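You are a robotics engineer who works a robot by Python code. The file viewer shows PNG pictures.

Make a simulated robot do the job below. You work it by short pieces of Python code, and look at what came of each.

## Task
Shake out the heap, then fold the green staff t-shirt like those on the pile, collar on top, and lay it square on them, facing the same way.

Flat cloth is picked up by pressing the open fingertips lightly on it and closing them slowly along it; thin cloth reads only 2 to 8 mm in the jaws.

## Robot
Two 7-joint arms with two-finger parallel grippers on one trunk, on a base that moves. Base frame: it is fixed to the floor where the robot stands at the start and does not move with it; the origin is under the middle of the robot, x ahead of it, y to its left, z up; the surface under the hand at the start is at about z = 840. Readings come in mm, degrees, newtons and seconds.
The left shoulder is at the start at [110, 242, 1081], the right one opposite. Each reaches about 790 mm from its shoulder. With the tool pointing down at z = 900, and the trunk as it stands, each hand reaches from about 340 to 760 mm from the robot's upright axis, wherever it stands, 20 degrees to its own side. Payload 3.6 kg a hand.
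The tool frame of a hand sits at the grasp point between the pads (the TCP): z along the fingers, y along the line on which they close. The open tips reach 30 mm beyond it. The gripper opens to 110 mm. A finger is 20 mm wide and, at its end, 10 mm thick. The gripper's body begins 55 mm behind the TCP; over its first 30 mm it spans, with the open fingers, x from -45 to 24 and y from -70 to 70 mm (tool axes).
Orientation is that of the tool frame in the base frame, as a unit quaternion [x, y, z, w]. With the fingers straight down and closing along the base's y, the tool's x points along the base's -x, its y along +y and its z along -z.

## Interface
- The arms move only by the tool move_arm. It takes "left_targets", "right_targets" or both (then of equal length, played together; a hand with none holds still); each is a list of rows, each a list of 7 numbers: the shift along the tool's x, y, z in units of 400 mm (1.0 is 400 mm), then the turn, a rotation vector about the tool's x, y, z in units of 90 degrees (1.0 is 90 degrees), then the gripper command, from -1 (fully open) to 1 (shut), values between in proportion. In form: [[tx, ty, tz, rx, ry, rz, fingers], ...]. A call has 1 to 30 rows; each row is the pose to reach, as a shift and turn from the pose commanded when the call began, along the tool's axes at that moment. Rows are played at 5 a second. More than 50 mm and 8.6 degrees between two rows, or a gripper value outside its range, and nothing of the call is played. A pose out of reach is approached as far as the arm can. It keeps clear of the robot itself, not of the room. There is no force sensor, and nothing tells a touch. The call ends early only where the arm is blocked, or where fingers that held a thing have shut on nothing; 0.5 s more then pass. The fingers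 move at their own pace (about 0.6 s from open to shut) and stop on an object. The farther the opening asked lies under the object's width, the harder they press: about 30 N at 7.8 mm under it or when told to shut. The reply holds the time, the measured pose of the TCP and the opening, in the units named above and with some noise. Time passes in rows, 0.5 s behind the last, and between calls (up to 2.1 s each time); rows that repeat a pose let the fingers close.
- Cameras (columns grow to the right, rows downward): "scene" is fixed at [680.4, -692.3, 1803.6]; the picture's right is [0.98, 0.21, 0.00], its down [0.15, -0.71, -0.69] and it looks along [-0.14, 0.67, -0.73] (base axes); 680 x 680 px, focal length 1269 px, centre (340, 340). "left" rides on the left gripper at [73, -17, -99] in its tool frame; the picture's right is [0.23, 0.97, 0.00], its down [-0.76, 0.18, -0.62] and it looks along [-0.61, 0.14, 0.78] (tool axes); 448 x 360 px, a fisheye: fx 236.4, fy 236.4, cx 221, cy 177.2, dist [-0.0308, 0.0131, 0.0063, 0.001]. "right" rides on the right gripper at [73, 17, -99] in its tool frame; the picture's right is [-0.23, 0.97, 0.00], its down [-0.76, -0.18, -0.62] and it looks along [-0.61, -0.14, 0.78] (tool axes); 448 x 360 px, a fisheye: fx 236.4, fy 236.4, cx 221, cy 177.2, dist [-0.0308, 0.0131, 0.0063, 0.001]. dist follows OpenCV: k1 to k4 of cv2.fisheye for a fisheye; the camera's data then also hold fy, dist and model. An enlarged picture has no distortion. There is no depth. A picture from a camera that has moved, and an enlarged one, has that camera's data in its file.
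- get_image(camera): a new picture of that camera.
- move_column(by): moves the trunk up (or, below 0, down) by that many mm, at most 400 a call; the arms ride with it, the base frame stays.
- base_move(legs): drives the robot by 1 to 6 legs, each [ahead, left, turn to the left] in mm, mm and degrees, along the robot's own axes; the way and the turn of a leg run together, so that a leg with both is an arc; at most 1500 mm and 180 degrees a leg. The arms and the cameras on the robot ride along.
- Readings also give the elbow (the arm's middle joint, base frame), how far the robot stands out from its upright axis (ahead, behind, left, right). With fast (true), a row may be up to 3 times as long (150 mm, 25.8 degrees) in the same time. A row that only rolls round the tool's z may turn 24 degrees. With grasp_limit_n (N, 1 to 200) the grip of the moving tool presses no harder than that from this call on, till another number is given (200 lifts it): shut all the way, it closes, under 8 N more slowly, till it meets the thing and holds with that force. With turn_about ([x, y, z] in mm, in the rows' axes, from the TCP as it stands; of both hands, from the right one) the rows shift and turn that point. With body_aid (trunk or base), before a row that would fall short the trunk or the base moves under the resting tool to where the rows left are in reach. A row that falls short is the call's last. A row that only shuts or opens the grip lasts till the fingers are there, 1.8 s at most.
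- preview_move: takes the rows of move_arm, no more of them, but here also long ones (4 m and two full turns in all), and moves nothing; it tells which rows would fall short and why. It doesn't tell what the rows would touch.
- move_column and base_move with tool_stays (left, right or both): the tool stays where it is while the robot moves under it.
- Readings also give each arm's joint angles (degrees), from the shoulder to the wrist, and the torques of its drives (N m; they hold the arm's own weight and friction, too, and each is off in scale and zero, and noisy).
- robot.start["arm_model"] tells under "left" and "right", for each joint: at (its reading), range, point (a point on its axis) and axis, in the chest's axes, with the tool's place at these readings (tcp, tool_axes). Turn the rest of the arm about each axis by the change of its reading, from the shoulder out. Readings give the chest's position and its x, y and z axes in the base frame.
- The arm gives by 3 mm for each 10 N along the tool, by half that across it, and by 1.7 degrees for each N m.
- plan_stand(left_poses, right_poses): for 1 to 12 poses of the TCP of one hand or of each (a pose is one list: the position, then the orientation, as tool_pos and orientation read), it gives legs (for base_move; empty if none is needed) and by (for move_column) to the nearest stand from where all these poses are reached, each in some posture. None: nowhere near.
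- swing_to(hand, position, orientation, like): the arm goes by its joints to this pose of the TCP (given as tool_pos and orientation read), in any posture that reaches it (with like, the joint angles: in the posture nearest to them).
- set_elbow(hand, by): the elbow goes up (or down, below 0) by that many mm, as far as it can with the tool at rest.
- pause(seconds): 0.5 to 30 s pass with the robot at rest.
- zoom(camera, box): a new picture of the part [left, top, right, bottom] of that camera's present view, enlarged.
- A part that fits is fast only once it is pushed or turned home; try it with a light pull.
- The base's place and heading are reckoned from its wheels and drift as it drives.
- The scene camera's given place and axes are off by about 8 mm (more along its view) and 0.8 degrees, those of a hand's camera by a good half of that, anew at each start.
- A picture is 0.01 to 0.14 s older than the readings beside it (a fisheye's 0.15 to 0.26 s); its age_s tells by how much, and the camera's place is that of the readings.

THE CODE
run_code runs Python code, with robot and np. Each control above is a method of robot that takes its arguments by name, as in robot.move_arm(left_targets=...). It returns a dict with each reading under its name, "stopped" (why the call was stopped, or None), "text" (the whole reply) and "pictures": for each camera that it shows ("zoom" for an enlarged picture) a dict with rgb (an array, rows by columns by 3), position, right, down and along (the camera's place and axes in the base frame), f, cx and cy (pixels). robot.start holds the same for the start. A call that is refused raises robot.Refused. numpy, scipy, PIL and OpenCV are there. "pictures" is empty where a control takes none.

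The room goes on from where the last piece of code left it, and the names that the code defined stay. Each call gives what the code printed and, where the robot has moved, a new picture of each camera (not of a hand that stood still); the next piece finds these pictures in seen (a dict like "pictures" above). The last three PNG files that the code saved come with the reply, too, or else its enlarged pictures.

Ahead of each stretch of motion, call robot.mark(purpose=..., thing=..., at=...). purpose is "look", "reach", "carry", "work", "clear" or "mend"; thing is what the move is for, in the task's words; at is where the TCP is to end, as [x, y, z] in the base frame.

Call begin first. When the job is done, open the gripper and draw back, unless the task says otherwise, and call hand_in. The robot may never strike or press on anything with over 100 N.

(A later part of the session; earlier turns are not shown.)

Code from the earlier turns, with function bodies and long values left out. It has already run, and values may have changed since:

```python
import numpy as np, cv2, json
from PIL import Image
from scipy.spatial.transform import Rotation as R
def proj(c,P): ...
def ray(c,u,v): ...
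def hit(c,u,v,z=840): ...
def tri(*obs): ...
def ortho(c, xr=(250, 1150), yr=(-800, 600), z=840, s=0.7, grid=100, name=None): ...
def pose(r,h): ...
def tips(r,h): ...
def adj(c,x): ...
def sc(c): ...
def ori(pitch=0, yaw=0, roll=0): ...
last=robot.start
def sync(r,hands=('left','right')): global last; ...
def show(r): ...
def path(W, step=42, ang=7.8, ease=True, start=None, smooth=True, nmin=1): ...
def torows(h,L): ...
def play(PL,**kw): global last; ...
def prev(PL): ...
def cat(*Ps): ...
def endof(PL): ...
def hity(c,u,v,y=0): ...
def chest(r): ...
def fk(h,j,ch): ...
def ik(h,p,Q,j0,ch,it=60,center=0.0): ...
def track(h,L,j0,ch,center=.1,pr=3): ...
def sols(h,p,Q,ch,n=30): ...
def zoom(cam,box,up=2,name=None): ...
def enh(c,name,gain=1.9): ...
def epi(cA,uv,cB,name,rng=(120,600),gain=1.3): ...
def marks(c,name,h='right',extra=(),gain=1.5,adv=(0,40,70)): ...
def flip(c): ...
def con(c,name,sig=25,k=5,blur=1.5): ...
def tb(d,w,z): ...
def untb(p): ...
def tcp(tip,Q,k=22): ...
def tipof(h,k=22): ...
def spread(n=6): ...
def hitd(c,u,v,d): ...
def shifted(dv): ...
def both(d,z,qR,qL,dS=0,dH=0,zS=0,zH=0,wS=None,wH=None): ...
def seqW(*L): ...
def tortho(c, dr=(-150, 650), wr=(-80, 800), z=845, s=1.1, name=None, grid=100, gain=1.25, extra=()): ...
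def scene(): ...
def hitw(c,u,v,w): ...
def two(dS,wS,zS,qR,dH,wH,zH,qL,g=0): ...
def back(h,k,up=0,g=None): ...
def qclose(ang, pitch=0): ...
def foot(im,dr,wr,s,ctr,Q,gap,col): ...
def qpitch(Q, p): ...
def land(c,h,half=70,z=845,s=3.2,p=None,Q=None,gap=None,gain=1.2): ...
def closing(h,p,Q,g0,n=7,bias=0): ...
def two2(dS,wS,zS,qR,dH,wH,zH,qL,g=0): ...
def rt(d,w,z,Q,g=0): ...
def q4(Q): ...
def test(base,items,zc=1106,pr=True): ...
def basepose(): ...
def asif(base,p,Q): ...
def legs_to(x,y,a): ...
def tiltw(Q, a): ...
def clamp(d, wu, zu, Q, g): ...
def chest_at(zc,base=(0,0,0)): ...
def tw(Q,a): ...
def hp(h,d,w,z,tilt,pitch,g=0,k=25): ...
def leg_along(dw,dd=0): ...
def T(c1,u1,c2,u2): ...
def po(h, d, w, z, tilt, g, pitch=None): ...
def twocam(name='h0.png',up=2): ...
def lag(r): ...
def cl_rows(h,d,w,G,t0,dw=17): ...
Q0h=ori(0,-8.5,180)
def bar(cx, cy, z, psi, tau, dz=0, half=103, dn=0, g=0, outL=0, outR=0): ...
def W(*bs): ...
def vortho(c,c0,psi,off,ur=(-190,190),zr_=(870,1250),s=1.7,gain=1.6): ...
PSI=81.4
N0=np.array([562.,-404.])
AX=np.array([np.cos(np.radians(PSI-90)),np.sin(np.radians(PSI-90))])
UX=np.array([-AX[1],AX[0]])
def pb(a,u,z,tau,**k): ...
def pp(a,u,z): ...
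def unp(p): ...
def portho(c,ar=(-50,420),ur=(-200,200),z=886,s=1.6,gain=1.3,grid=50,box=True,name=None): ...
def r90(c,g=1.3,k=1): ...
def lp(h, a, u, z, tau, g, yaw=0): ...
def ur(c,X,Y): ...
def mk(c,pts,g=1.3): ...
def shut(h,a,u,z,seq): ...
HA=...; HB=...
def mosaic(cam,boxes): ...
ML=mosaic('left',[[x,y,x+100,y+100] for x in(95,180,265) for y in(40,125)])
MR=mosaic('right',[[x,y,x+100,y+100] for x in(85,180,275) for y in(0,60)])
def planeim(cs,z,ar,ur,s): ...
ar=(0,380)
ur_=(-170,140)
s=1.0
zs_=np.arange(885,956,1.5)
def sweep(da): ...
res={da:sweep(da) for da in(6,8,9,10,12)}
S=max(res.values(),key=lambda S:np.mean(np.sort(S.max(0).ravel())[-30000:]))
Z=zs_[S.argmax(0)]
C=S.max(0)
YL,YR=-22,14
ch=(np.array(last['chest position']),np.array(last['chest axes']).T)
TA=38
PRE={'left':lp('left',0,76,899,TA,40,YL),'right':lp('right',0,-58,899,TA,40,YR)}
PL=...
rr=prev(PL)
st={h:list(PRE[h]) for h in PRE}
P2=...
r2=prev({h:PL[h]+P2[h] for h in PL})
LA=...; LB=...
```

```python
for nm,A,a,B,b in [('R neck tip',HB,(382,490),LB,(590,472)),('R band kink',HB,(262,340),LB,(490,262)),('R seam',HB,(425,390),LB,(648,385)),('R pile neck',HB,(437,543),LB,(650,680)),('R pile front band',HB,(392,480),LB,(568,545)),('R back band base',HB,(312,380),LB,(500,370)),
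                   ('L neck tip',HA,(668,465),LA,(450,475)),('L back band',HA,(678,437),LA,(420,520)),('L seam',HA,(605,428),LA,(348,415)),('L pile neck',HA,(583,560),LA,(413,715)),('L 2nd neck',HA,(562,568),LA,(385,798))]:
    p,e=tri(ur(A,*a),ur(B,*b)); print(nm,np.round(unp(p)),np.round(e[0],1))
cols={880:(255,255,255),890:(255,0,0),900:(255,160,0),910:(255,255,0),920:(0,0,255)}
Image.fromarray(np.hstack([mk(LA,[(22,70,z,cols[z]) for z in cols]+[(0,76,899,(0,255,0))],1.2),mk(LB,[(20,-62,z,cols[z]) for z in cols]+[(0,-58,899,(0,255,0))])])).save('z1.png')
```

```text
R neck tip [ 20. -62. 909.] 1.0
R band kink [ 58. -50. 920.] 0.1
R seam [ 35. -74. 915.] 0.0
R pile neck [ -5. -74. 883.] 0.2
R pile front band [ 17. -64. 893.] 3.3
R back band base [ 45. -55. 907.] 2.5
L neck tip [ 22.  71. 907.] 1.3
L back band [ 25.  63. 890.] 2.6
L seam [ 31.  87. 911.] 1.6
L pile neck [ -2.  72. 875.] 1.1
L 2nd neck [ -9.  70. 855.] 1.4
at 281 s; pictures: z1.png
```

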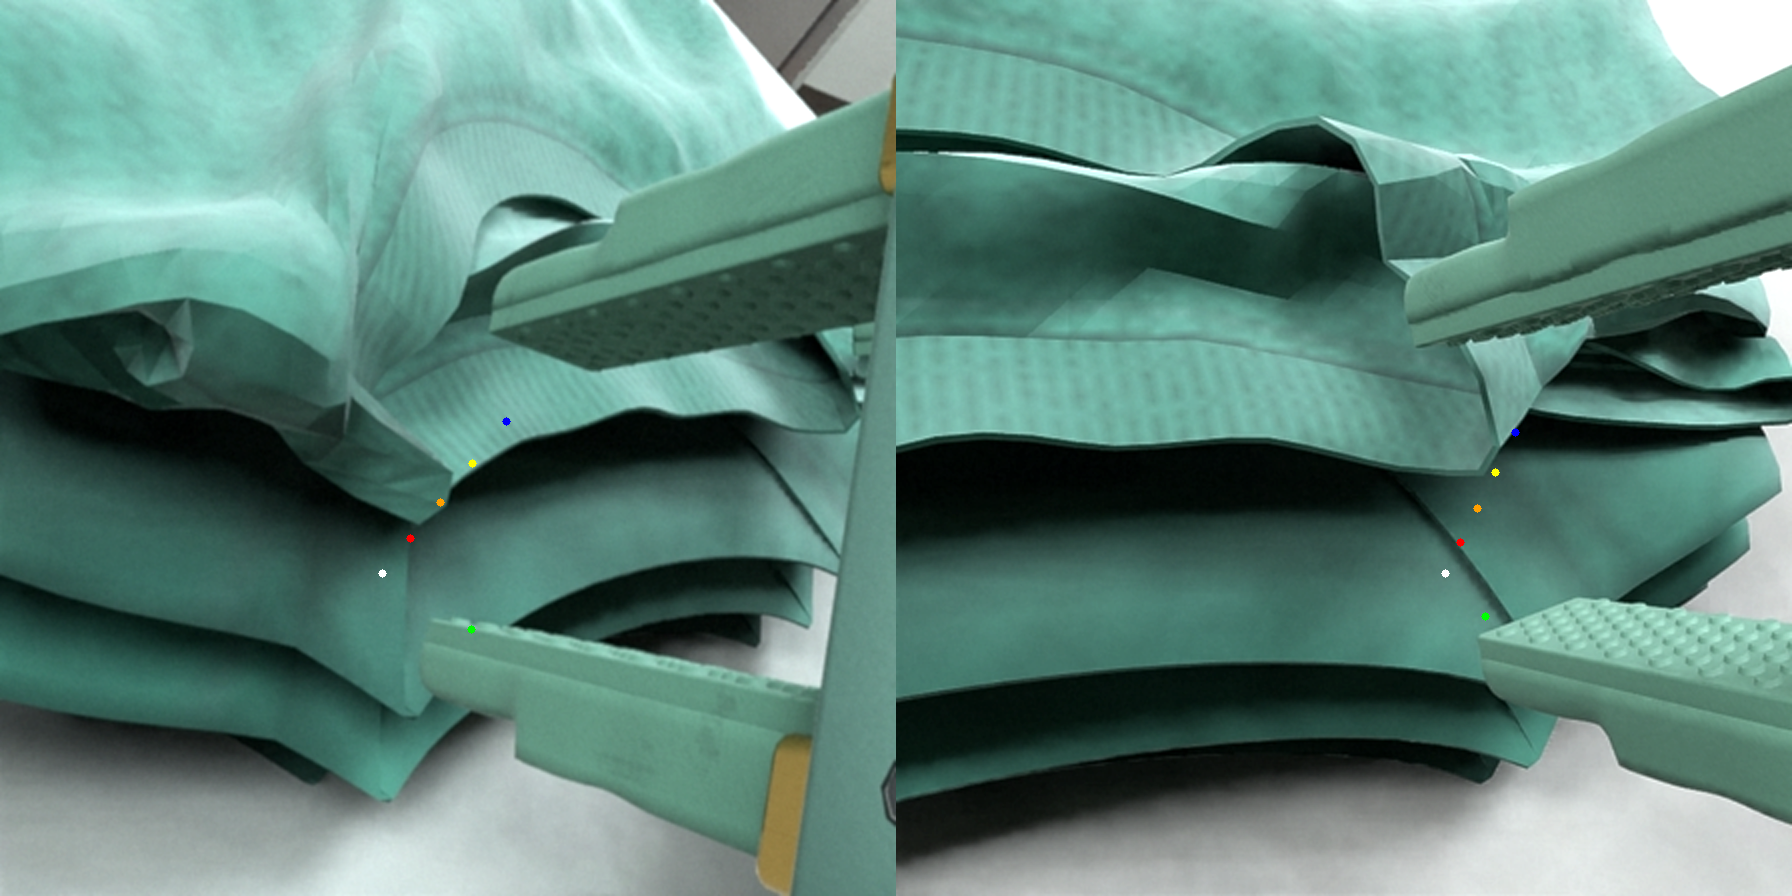

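```python
robot.mark(purpose='reach',thing='collar of the green staff t-shirt',at=[float(v) for v in lp('right',37,-56,900,TA,5,YR)[0]])
Lr=[lp('left',a,u,z,TA,g,YL) for a,u,z,g in((11,75,893,39),(22,74,891,36),(33,73,892,32),(33,73,892,22),(33,73,893,12))]
Rr_=[lp('right',a,u,z,TA,g,YR) for a,u,z,g in((12,-57,899,39),(25,-56,899,36),(37,-56,900,32),(37,-56,901,22),(37,-56,902,12))]
pl,Ql,_=lp('left',33,73,894,TA,4,YL); pr_,Qr,_=lp('right',37,-56,903,TA,4,YR)
PL={'left':Lr+[(pl,Ql,0)]*2,'right':Rr_+[(pr_,Qr,0)]*2}; rr=prev(PL)
if 'every row' in rr['text']:
    r=play(PL); show(r); print(lag(r))
    LA=zoom('left',[140,50,320,230]); LB=zoom('right',[140,40,320,220])
    Image.fromarray(np.hstack([r90(LA,1.2),r90(LB)])).save('z1.png')
```

```text
7 rows: every row is in reach
t 282.5 stopped: None base [92.8, -317.8, -8.4] chest [175.7, -334.3, 1106.3] trunk [-219.0, 544.0] out [530.0, 310.0, 450.0, 400.0]
  left [ 590.2 -328.2  919.7] z [ 0.53 -0.31 -0.79] y [ 0.68 -0.4   0.61] gap 2.5 j [73.4, 31.4, -65.6, 128.9, 77.7, -114.9, 7.2] el [497.0, 3.0, 973.1]
  right [ 573.2 -466.6  926.9] z [ 0.61  0.06 -0.79] y [0.79 0.07 0.61] gap 2.2 j [136.9, 20.5, -130.1, 128.4, -143.2, 62.7, 2.2] el [402.9, -702.3, 1253.0]
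{'left': [-0.8, -0.0, 0.8, 2.5], 'right': [-0.2, -0.1, -1.0, 2.2]}
at 283 s; pictures: scene, right, left, z1.png
```

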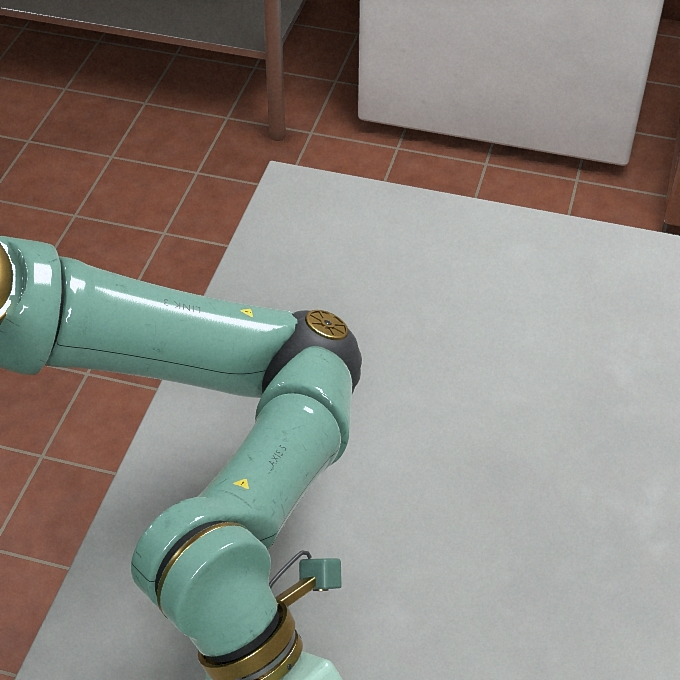

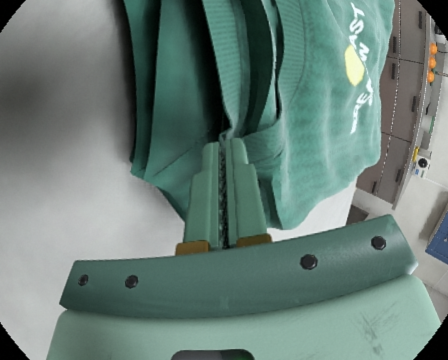

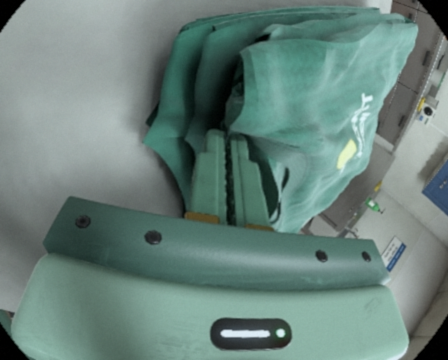

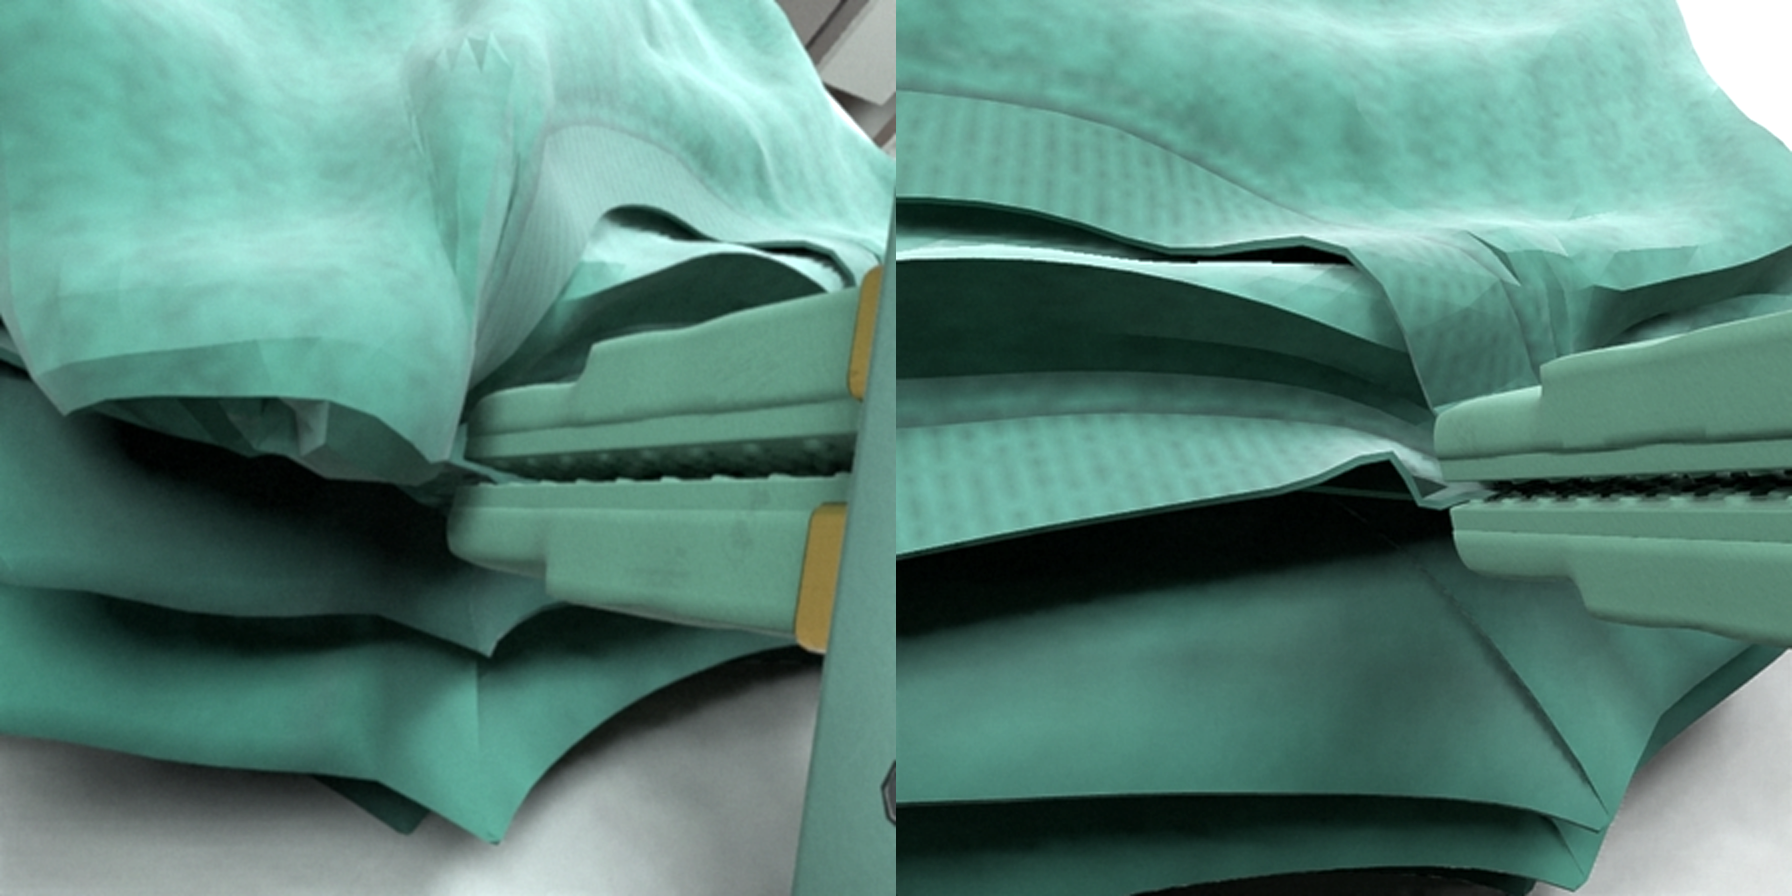

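```python
def hl(h,a,u,z,g=0,t=TA): 
    p,Q,_=lp(h,a,u,z,t,max(g,3),YL if h=='left' else YR); return (p,Q,g)
robot.mark(purpose='work',thing='collar of the green staff t-shirt (draw it straight)',at=[float(v) for v in hl('right',13,-61,903)[0]])
PL={'left':[hl('left',a,u,z) for a,u,z in((27,73,898),(19,74,900),(11,75,899))],'right':[hl('right',a,u,z) for a,u,z in((30,-57,905),(21,-59,905),(13,-61,903))]}
rr=prev(PL)
if 'every row' in rr['text']:
    r=play(PL); show(r); print(lag(r))
    LA=zoom('left',[130,20,370,260]); LB=zoom('right',[130,0,380,250])
    Image.fromarray(np.hstack([r90(LA,1.2),r90(LB)])).save('z1.png')
    Image.fromarray(np.hstack([portho(c,ar=(-30,300),z=920,gain=1.1) for c in(LA,LB)])).save('o1.png')
    print([np.round(unp(c['position'])) for c in(LA,LB)])
```

```text
3 rows: every row is in reach
t 283.7 stopped: None base [92.8, -317.8, -8.4] chest [175.8, -334.4, 1106.3] trunk [-219.0, 544.0] out [500.0, 310.0, 460.0, 410.0]
  left [ 569.  -322.9  924.1] z [ 0.53 -0.31 -0.79] y [ 0.68 -0.4   0.61] gap 2.5 j [74.4, 32.2, -66.9, 133.6, 80.2, -118.5, 12.9] el [498.0, 7.1, 978.0]
  right [ 548.7 -468.   927.4] z [ 0.61  0.06 -0.79] y [0.78 0.07 0.62] gap 2.2 j [137.7, 21.1, -129.8, 133.6, -146.1, 66.1, 5.1] el [399.0, -704.9, 1255.9]
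{'left': [-0.2, -0.2, 0.5, 2.5], 'right': [0.2, -0.1, -0.2, 2.2]}
[array([-46., 176., 992.]), array([ -67.,   -5., 1016.])]
at 284 s; pictures: scene, right, left, z1.png, o1.png
```

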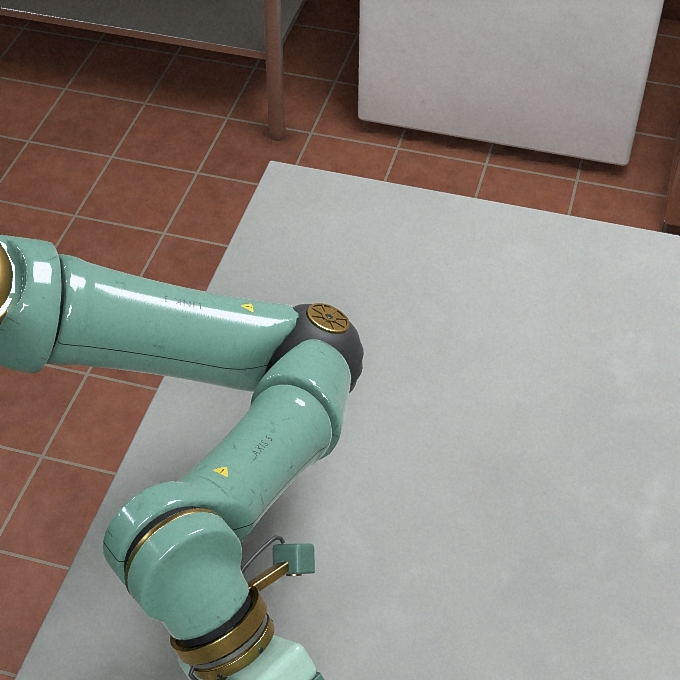

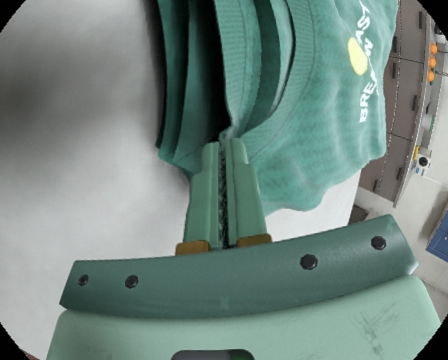

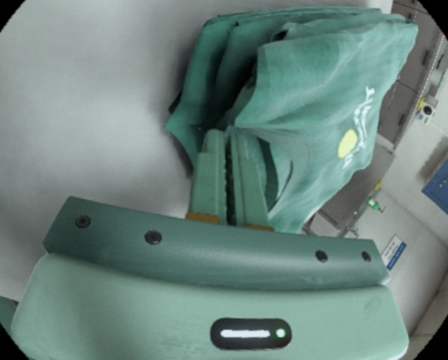

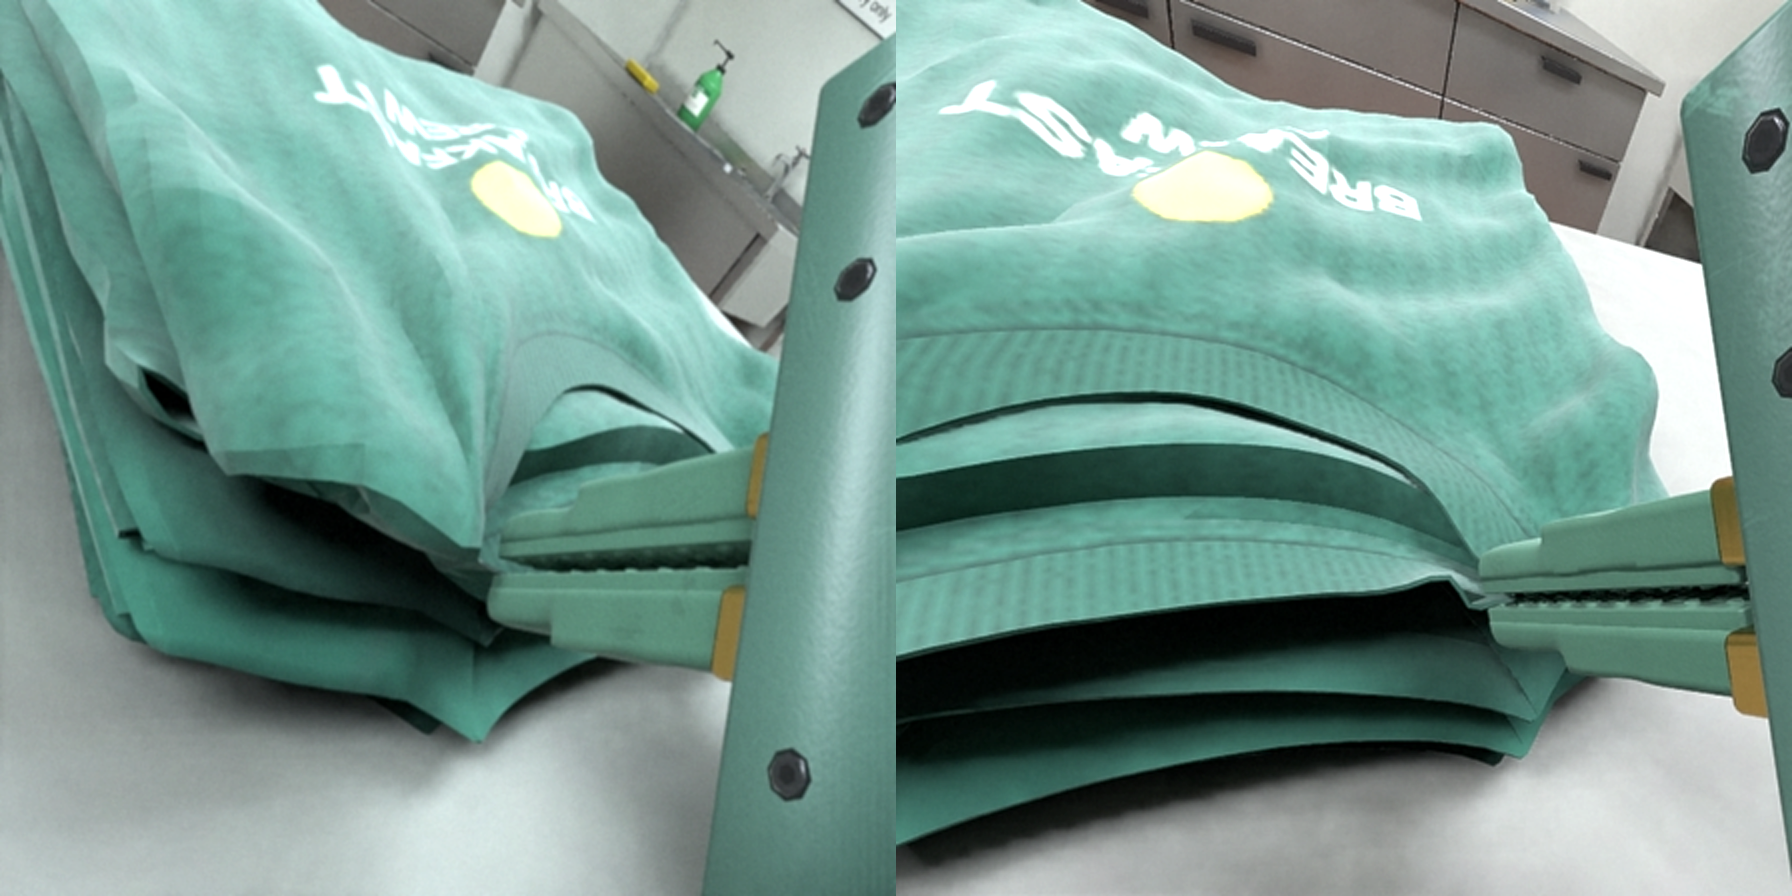

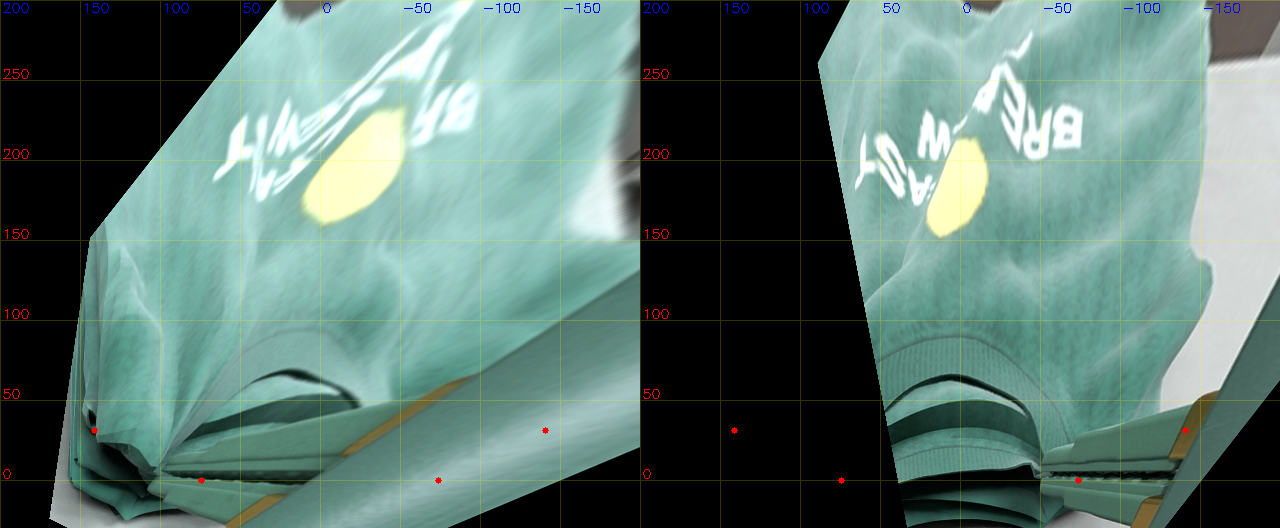

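```python
PL1={'left':[hl('left',a,u,z,g) for a,u,z,g in((10,75,896,14),(7,76,895,28),(-6,81,895,32),(-18,86,900,36))],
     'right':[hl('right',a,u,z,g) for a,u,z,g in((12,-61,900,14),(9,-62,899,28),(-4,-65,899,32),(-17,-68,904,36))]}
st={h:list(PL1[h][-1]) for h in PL1}
def Qp(tau,yaw): return R.from_rotvec(-np.array([*UX,0.])*np.radians(tau))*R.from_euler('z',PSI+8.5+yaw,degrees=True)*Q0h
EL=(pp(50,140,1140),Qp(18,0),100); ER=(pp(10,-235,1100),Qp(14,100),100)
PL2=path({'left':[(pp(-22,112,1000),Qp(30,-12),55),EL],'right':[(pp(-25,-110,1000),Qp(28,35),55),ER]},step=40,ang=7.5,start=st)
PL={h:PL1[h]+PL2[h] for h in PL1}; rr=prev(PL)
if 'every row' in rr['text']:
    robot.mark(purpose='clear',thing='green staff t-shirt',at=[float(v) for v in ER[0]])
    r=play(PL); show(r)
    L,Rr=twocam()
    PE=zoom('left',[110,40,370,260]); PF=zoom('right',[200,0,448,260]); PF2=zoom('right',[0,0,250,260])
    Image.fromarray(np.hstack([portho(c,ar=(-40,420),z=910,gain=1.2) for c in(PE,Rr)])).save('o1.png')
    print([np.round(unp(c['position'])) for c in(PE,PF)])
```

```text
18 rows: every row is in reach
t 288.6 stopped: None base [92.8, -317.8, -8.4] chest [175.9, -334.4, 1105.9] trunk [-219.0, 544.0] out [590.0, 310.0, 440.0, 540.0]
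  left [ 632.  -273.1 1140.4] z [ 0.3  -0.05 -0.95] y [ 0.94 -0.15  0.31] gap 100.5 j [121.2, 29.7, -72.2, 97.4, 144.4, -137.4, 29.9] el [515.0, -9.0, 1198.0]
  right [ 535.6 -638.7 1099.3] z [ 0.24 -0.03 -0.97] y [-0.02  1.   -0.04] gap 100.2 j [154.7, 50.6, -119.0, 112.6, -98.9, 99.4, -165.8] el [270.0, -819.8, 1263.0]
[array([   4.,  213., 1229.]), array([ -88., -232., 1177.])]
at 289 s; pictures: scene, right, left, h0.png, o1.png
```

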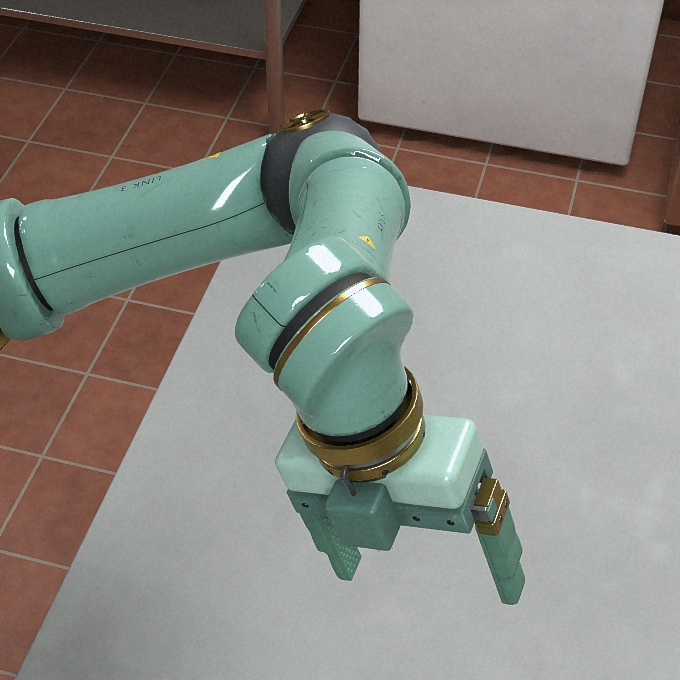

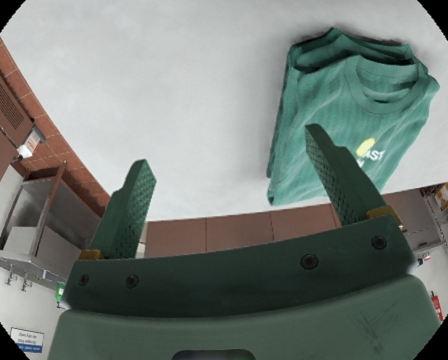

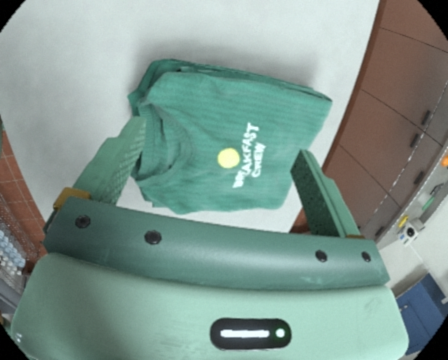

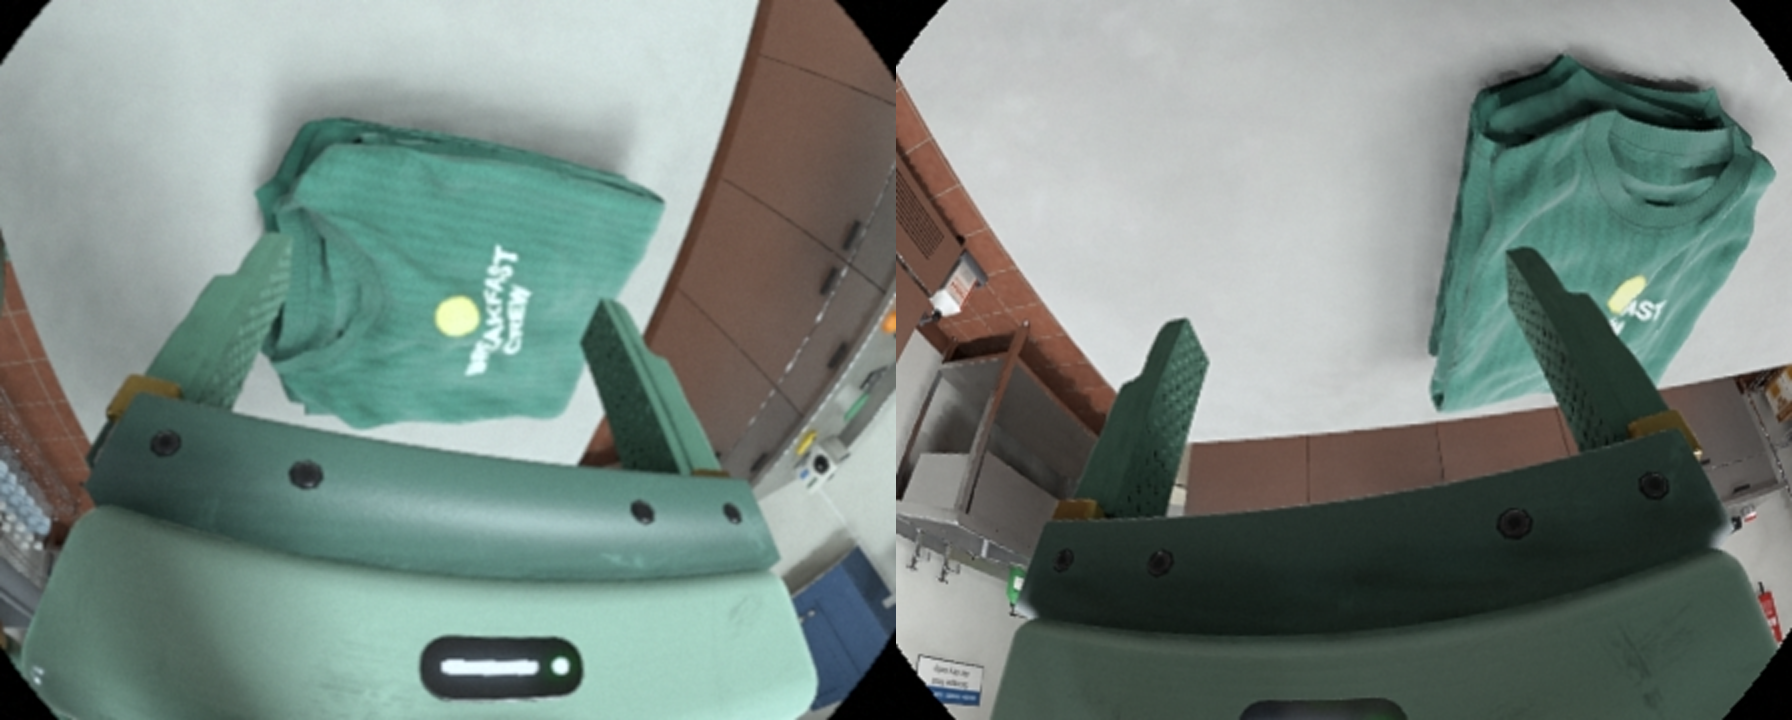

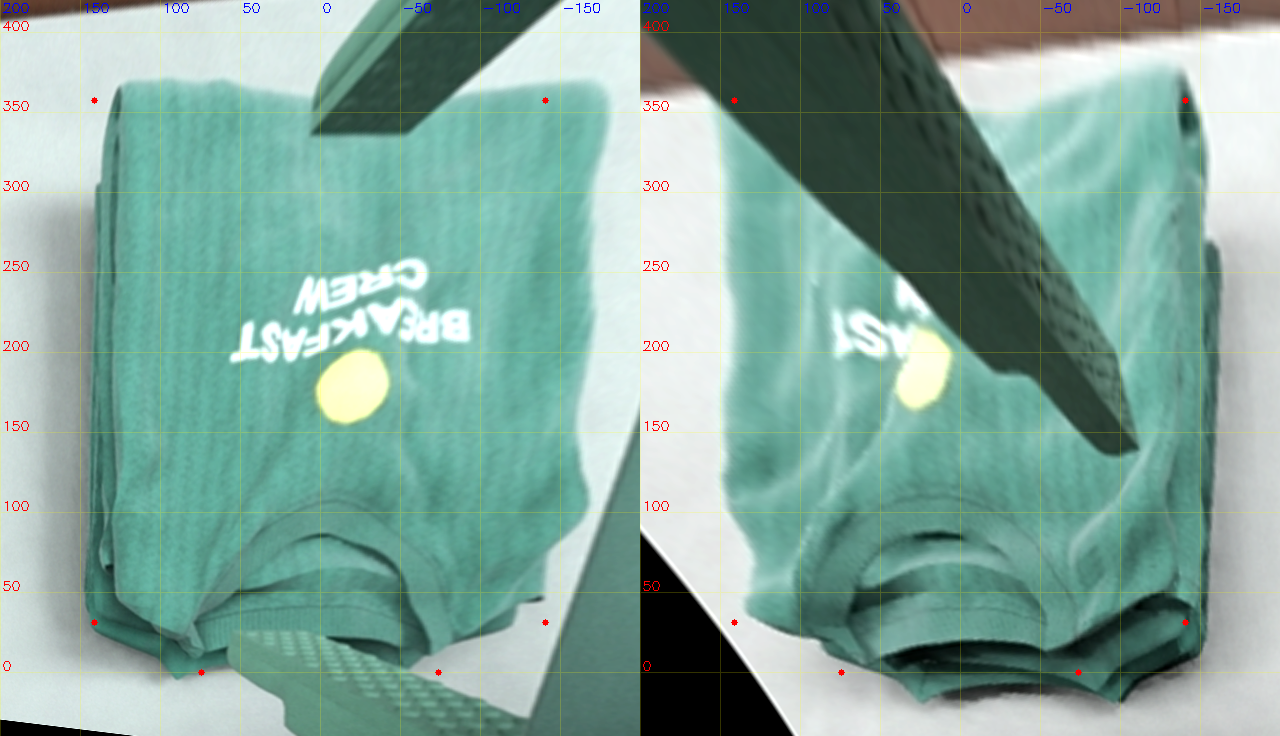

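```python
FL=zoom('left',[120,30,340,250]); FR=zoom('right',[245,15,445,215])
Image.fromarray(np.hstack([r90(FL,1.15),r90(FR,1.35,2)])).save('z1.png')
FR2=zoom('right',[250,140,320,210]); FL2=zoom('left',[280,60,340,120])
Image.fromarray(np.hstack([r90(FL2,1.15),r90(FR2,1.35,2)])).save('z2.png')
def two(pl,pr):
    a=pp(pl[0],pl[1],910); b=pp(pr[0],pr[1],910)
    p,e=tri((FL,*proj(FL,a)),(FR,*proj(FR,b))); return np.round(unp(p)),round(e[0],1)
for nm,pl,pr in(('dot',(179,-20),(189,23)),('far right corner',(368,-175),(381,-132)),('right neck',(12,-70),(14,-58)),('left neck',(14,78),(12,70)),('front neckline',(86,-2),(88,12)),('T',(196,55),(200,80))): print(nm,*two(pl,pr))
```

```text
dot [164.  -1. 935.] 1.0
far right corner [ 336. -142.  936.] 0.9
right neck [ 11. -63. 918.] 0.4
left neck [ 14.  76. 905.] 0.1
front neckline [ 83.   4. 919.] 0.7
T [186.  63. 925.] 1.3
at 289 s; pictures: z1.png, z2.png
```

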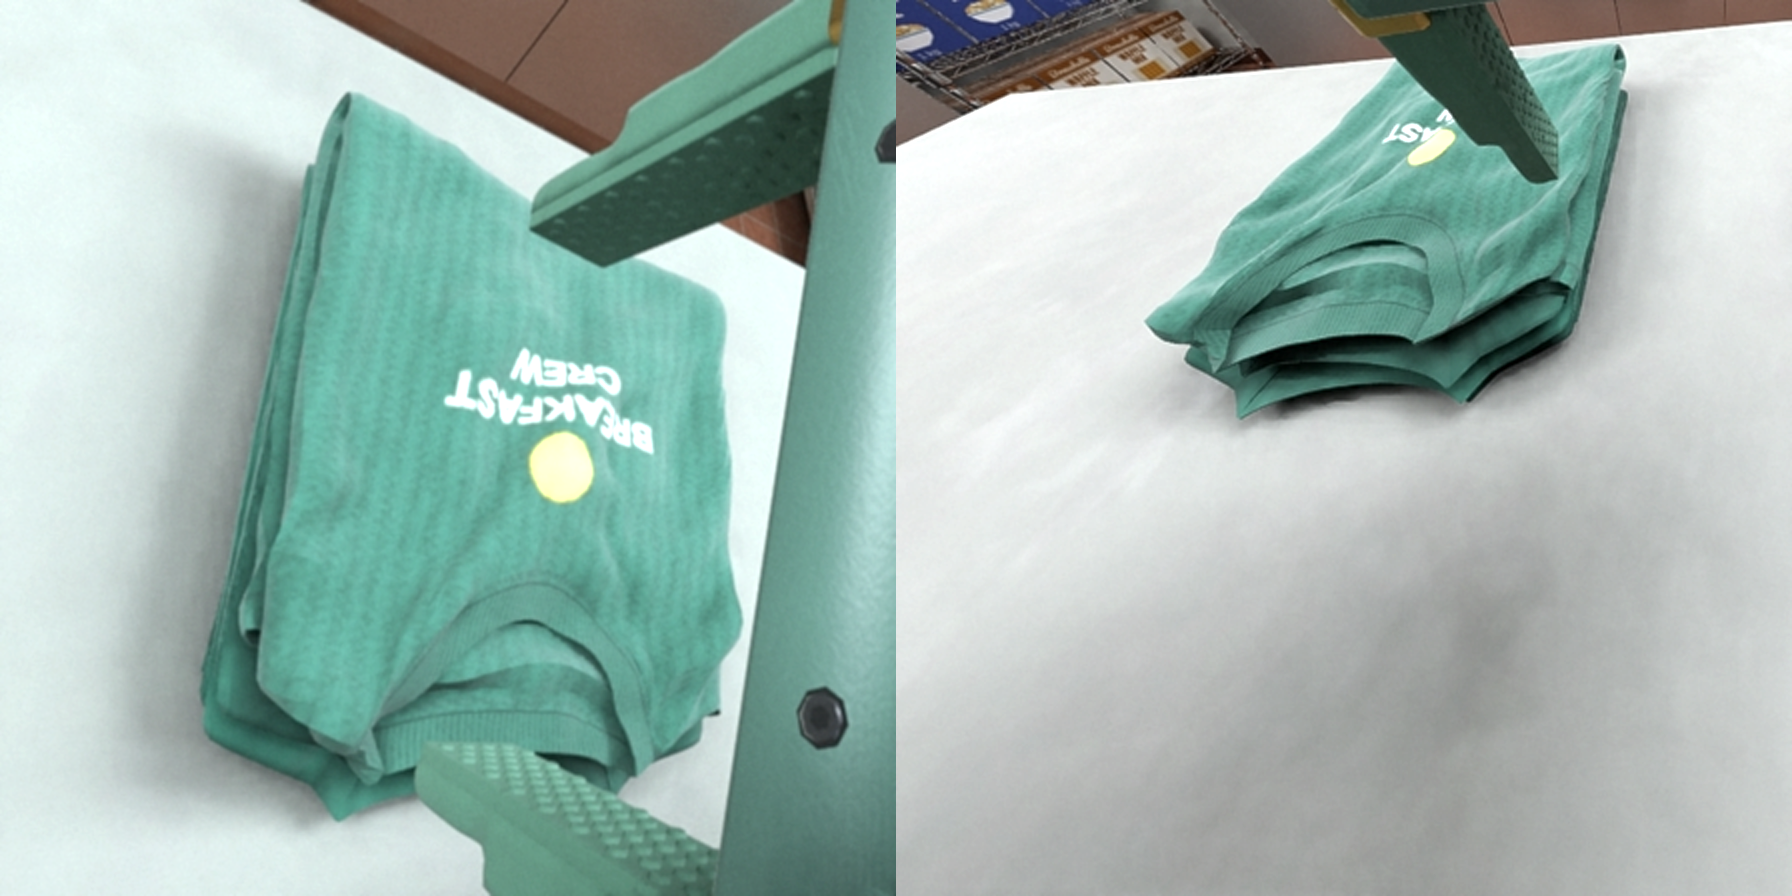

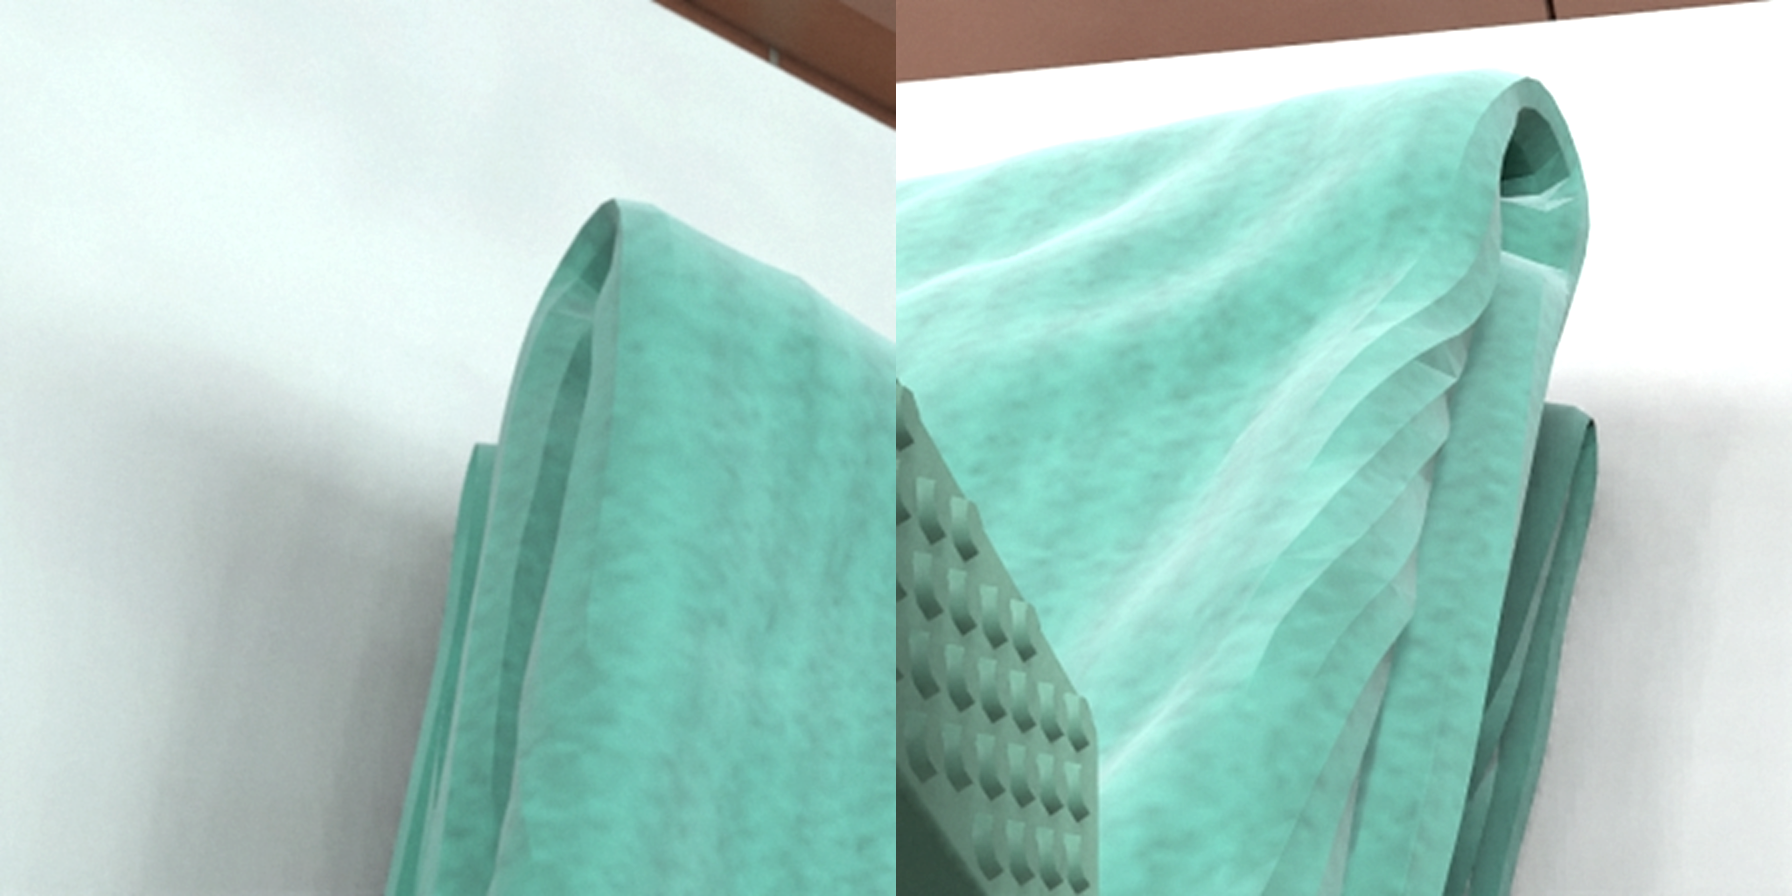

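Request:
hand_in()

```text
Handed in.
```

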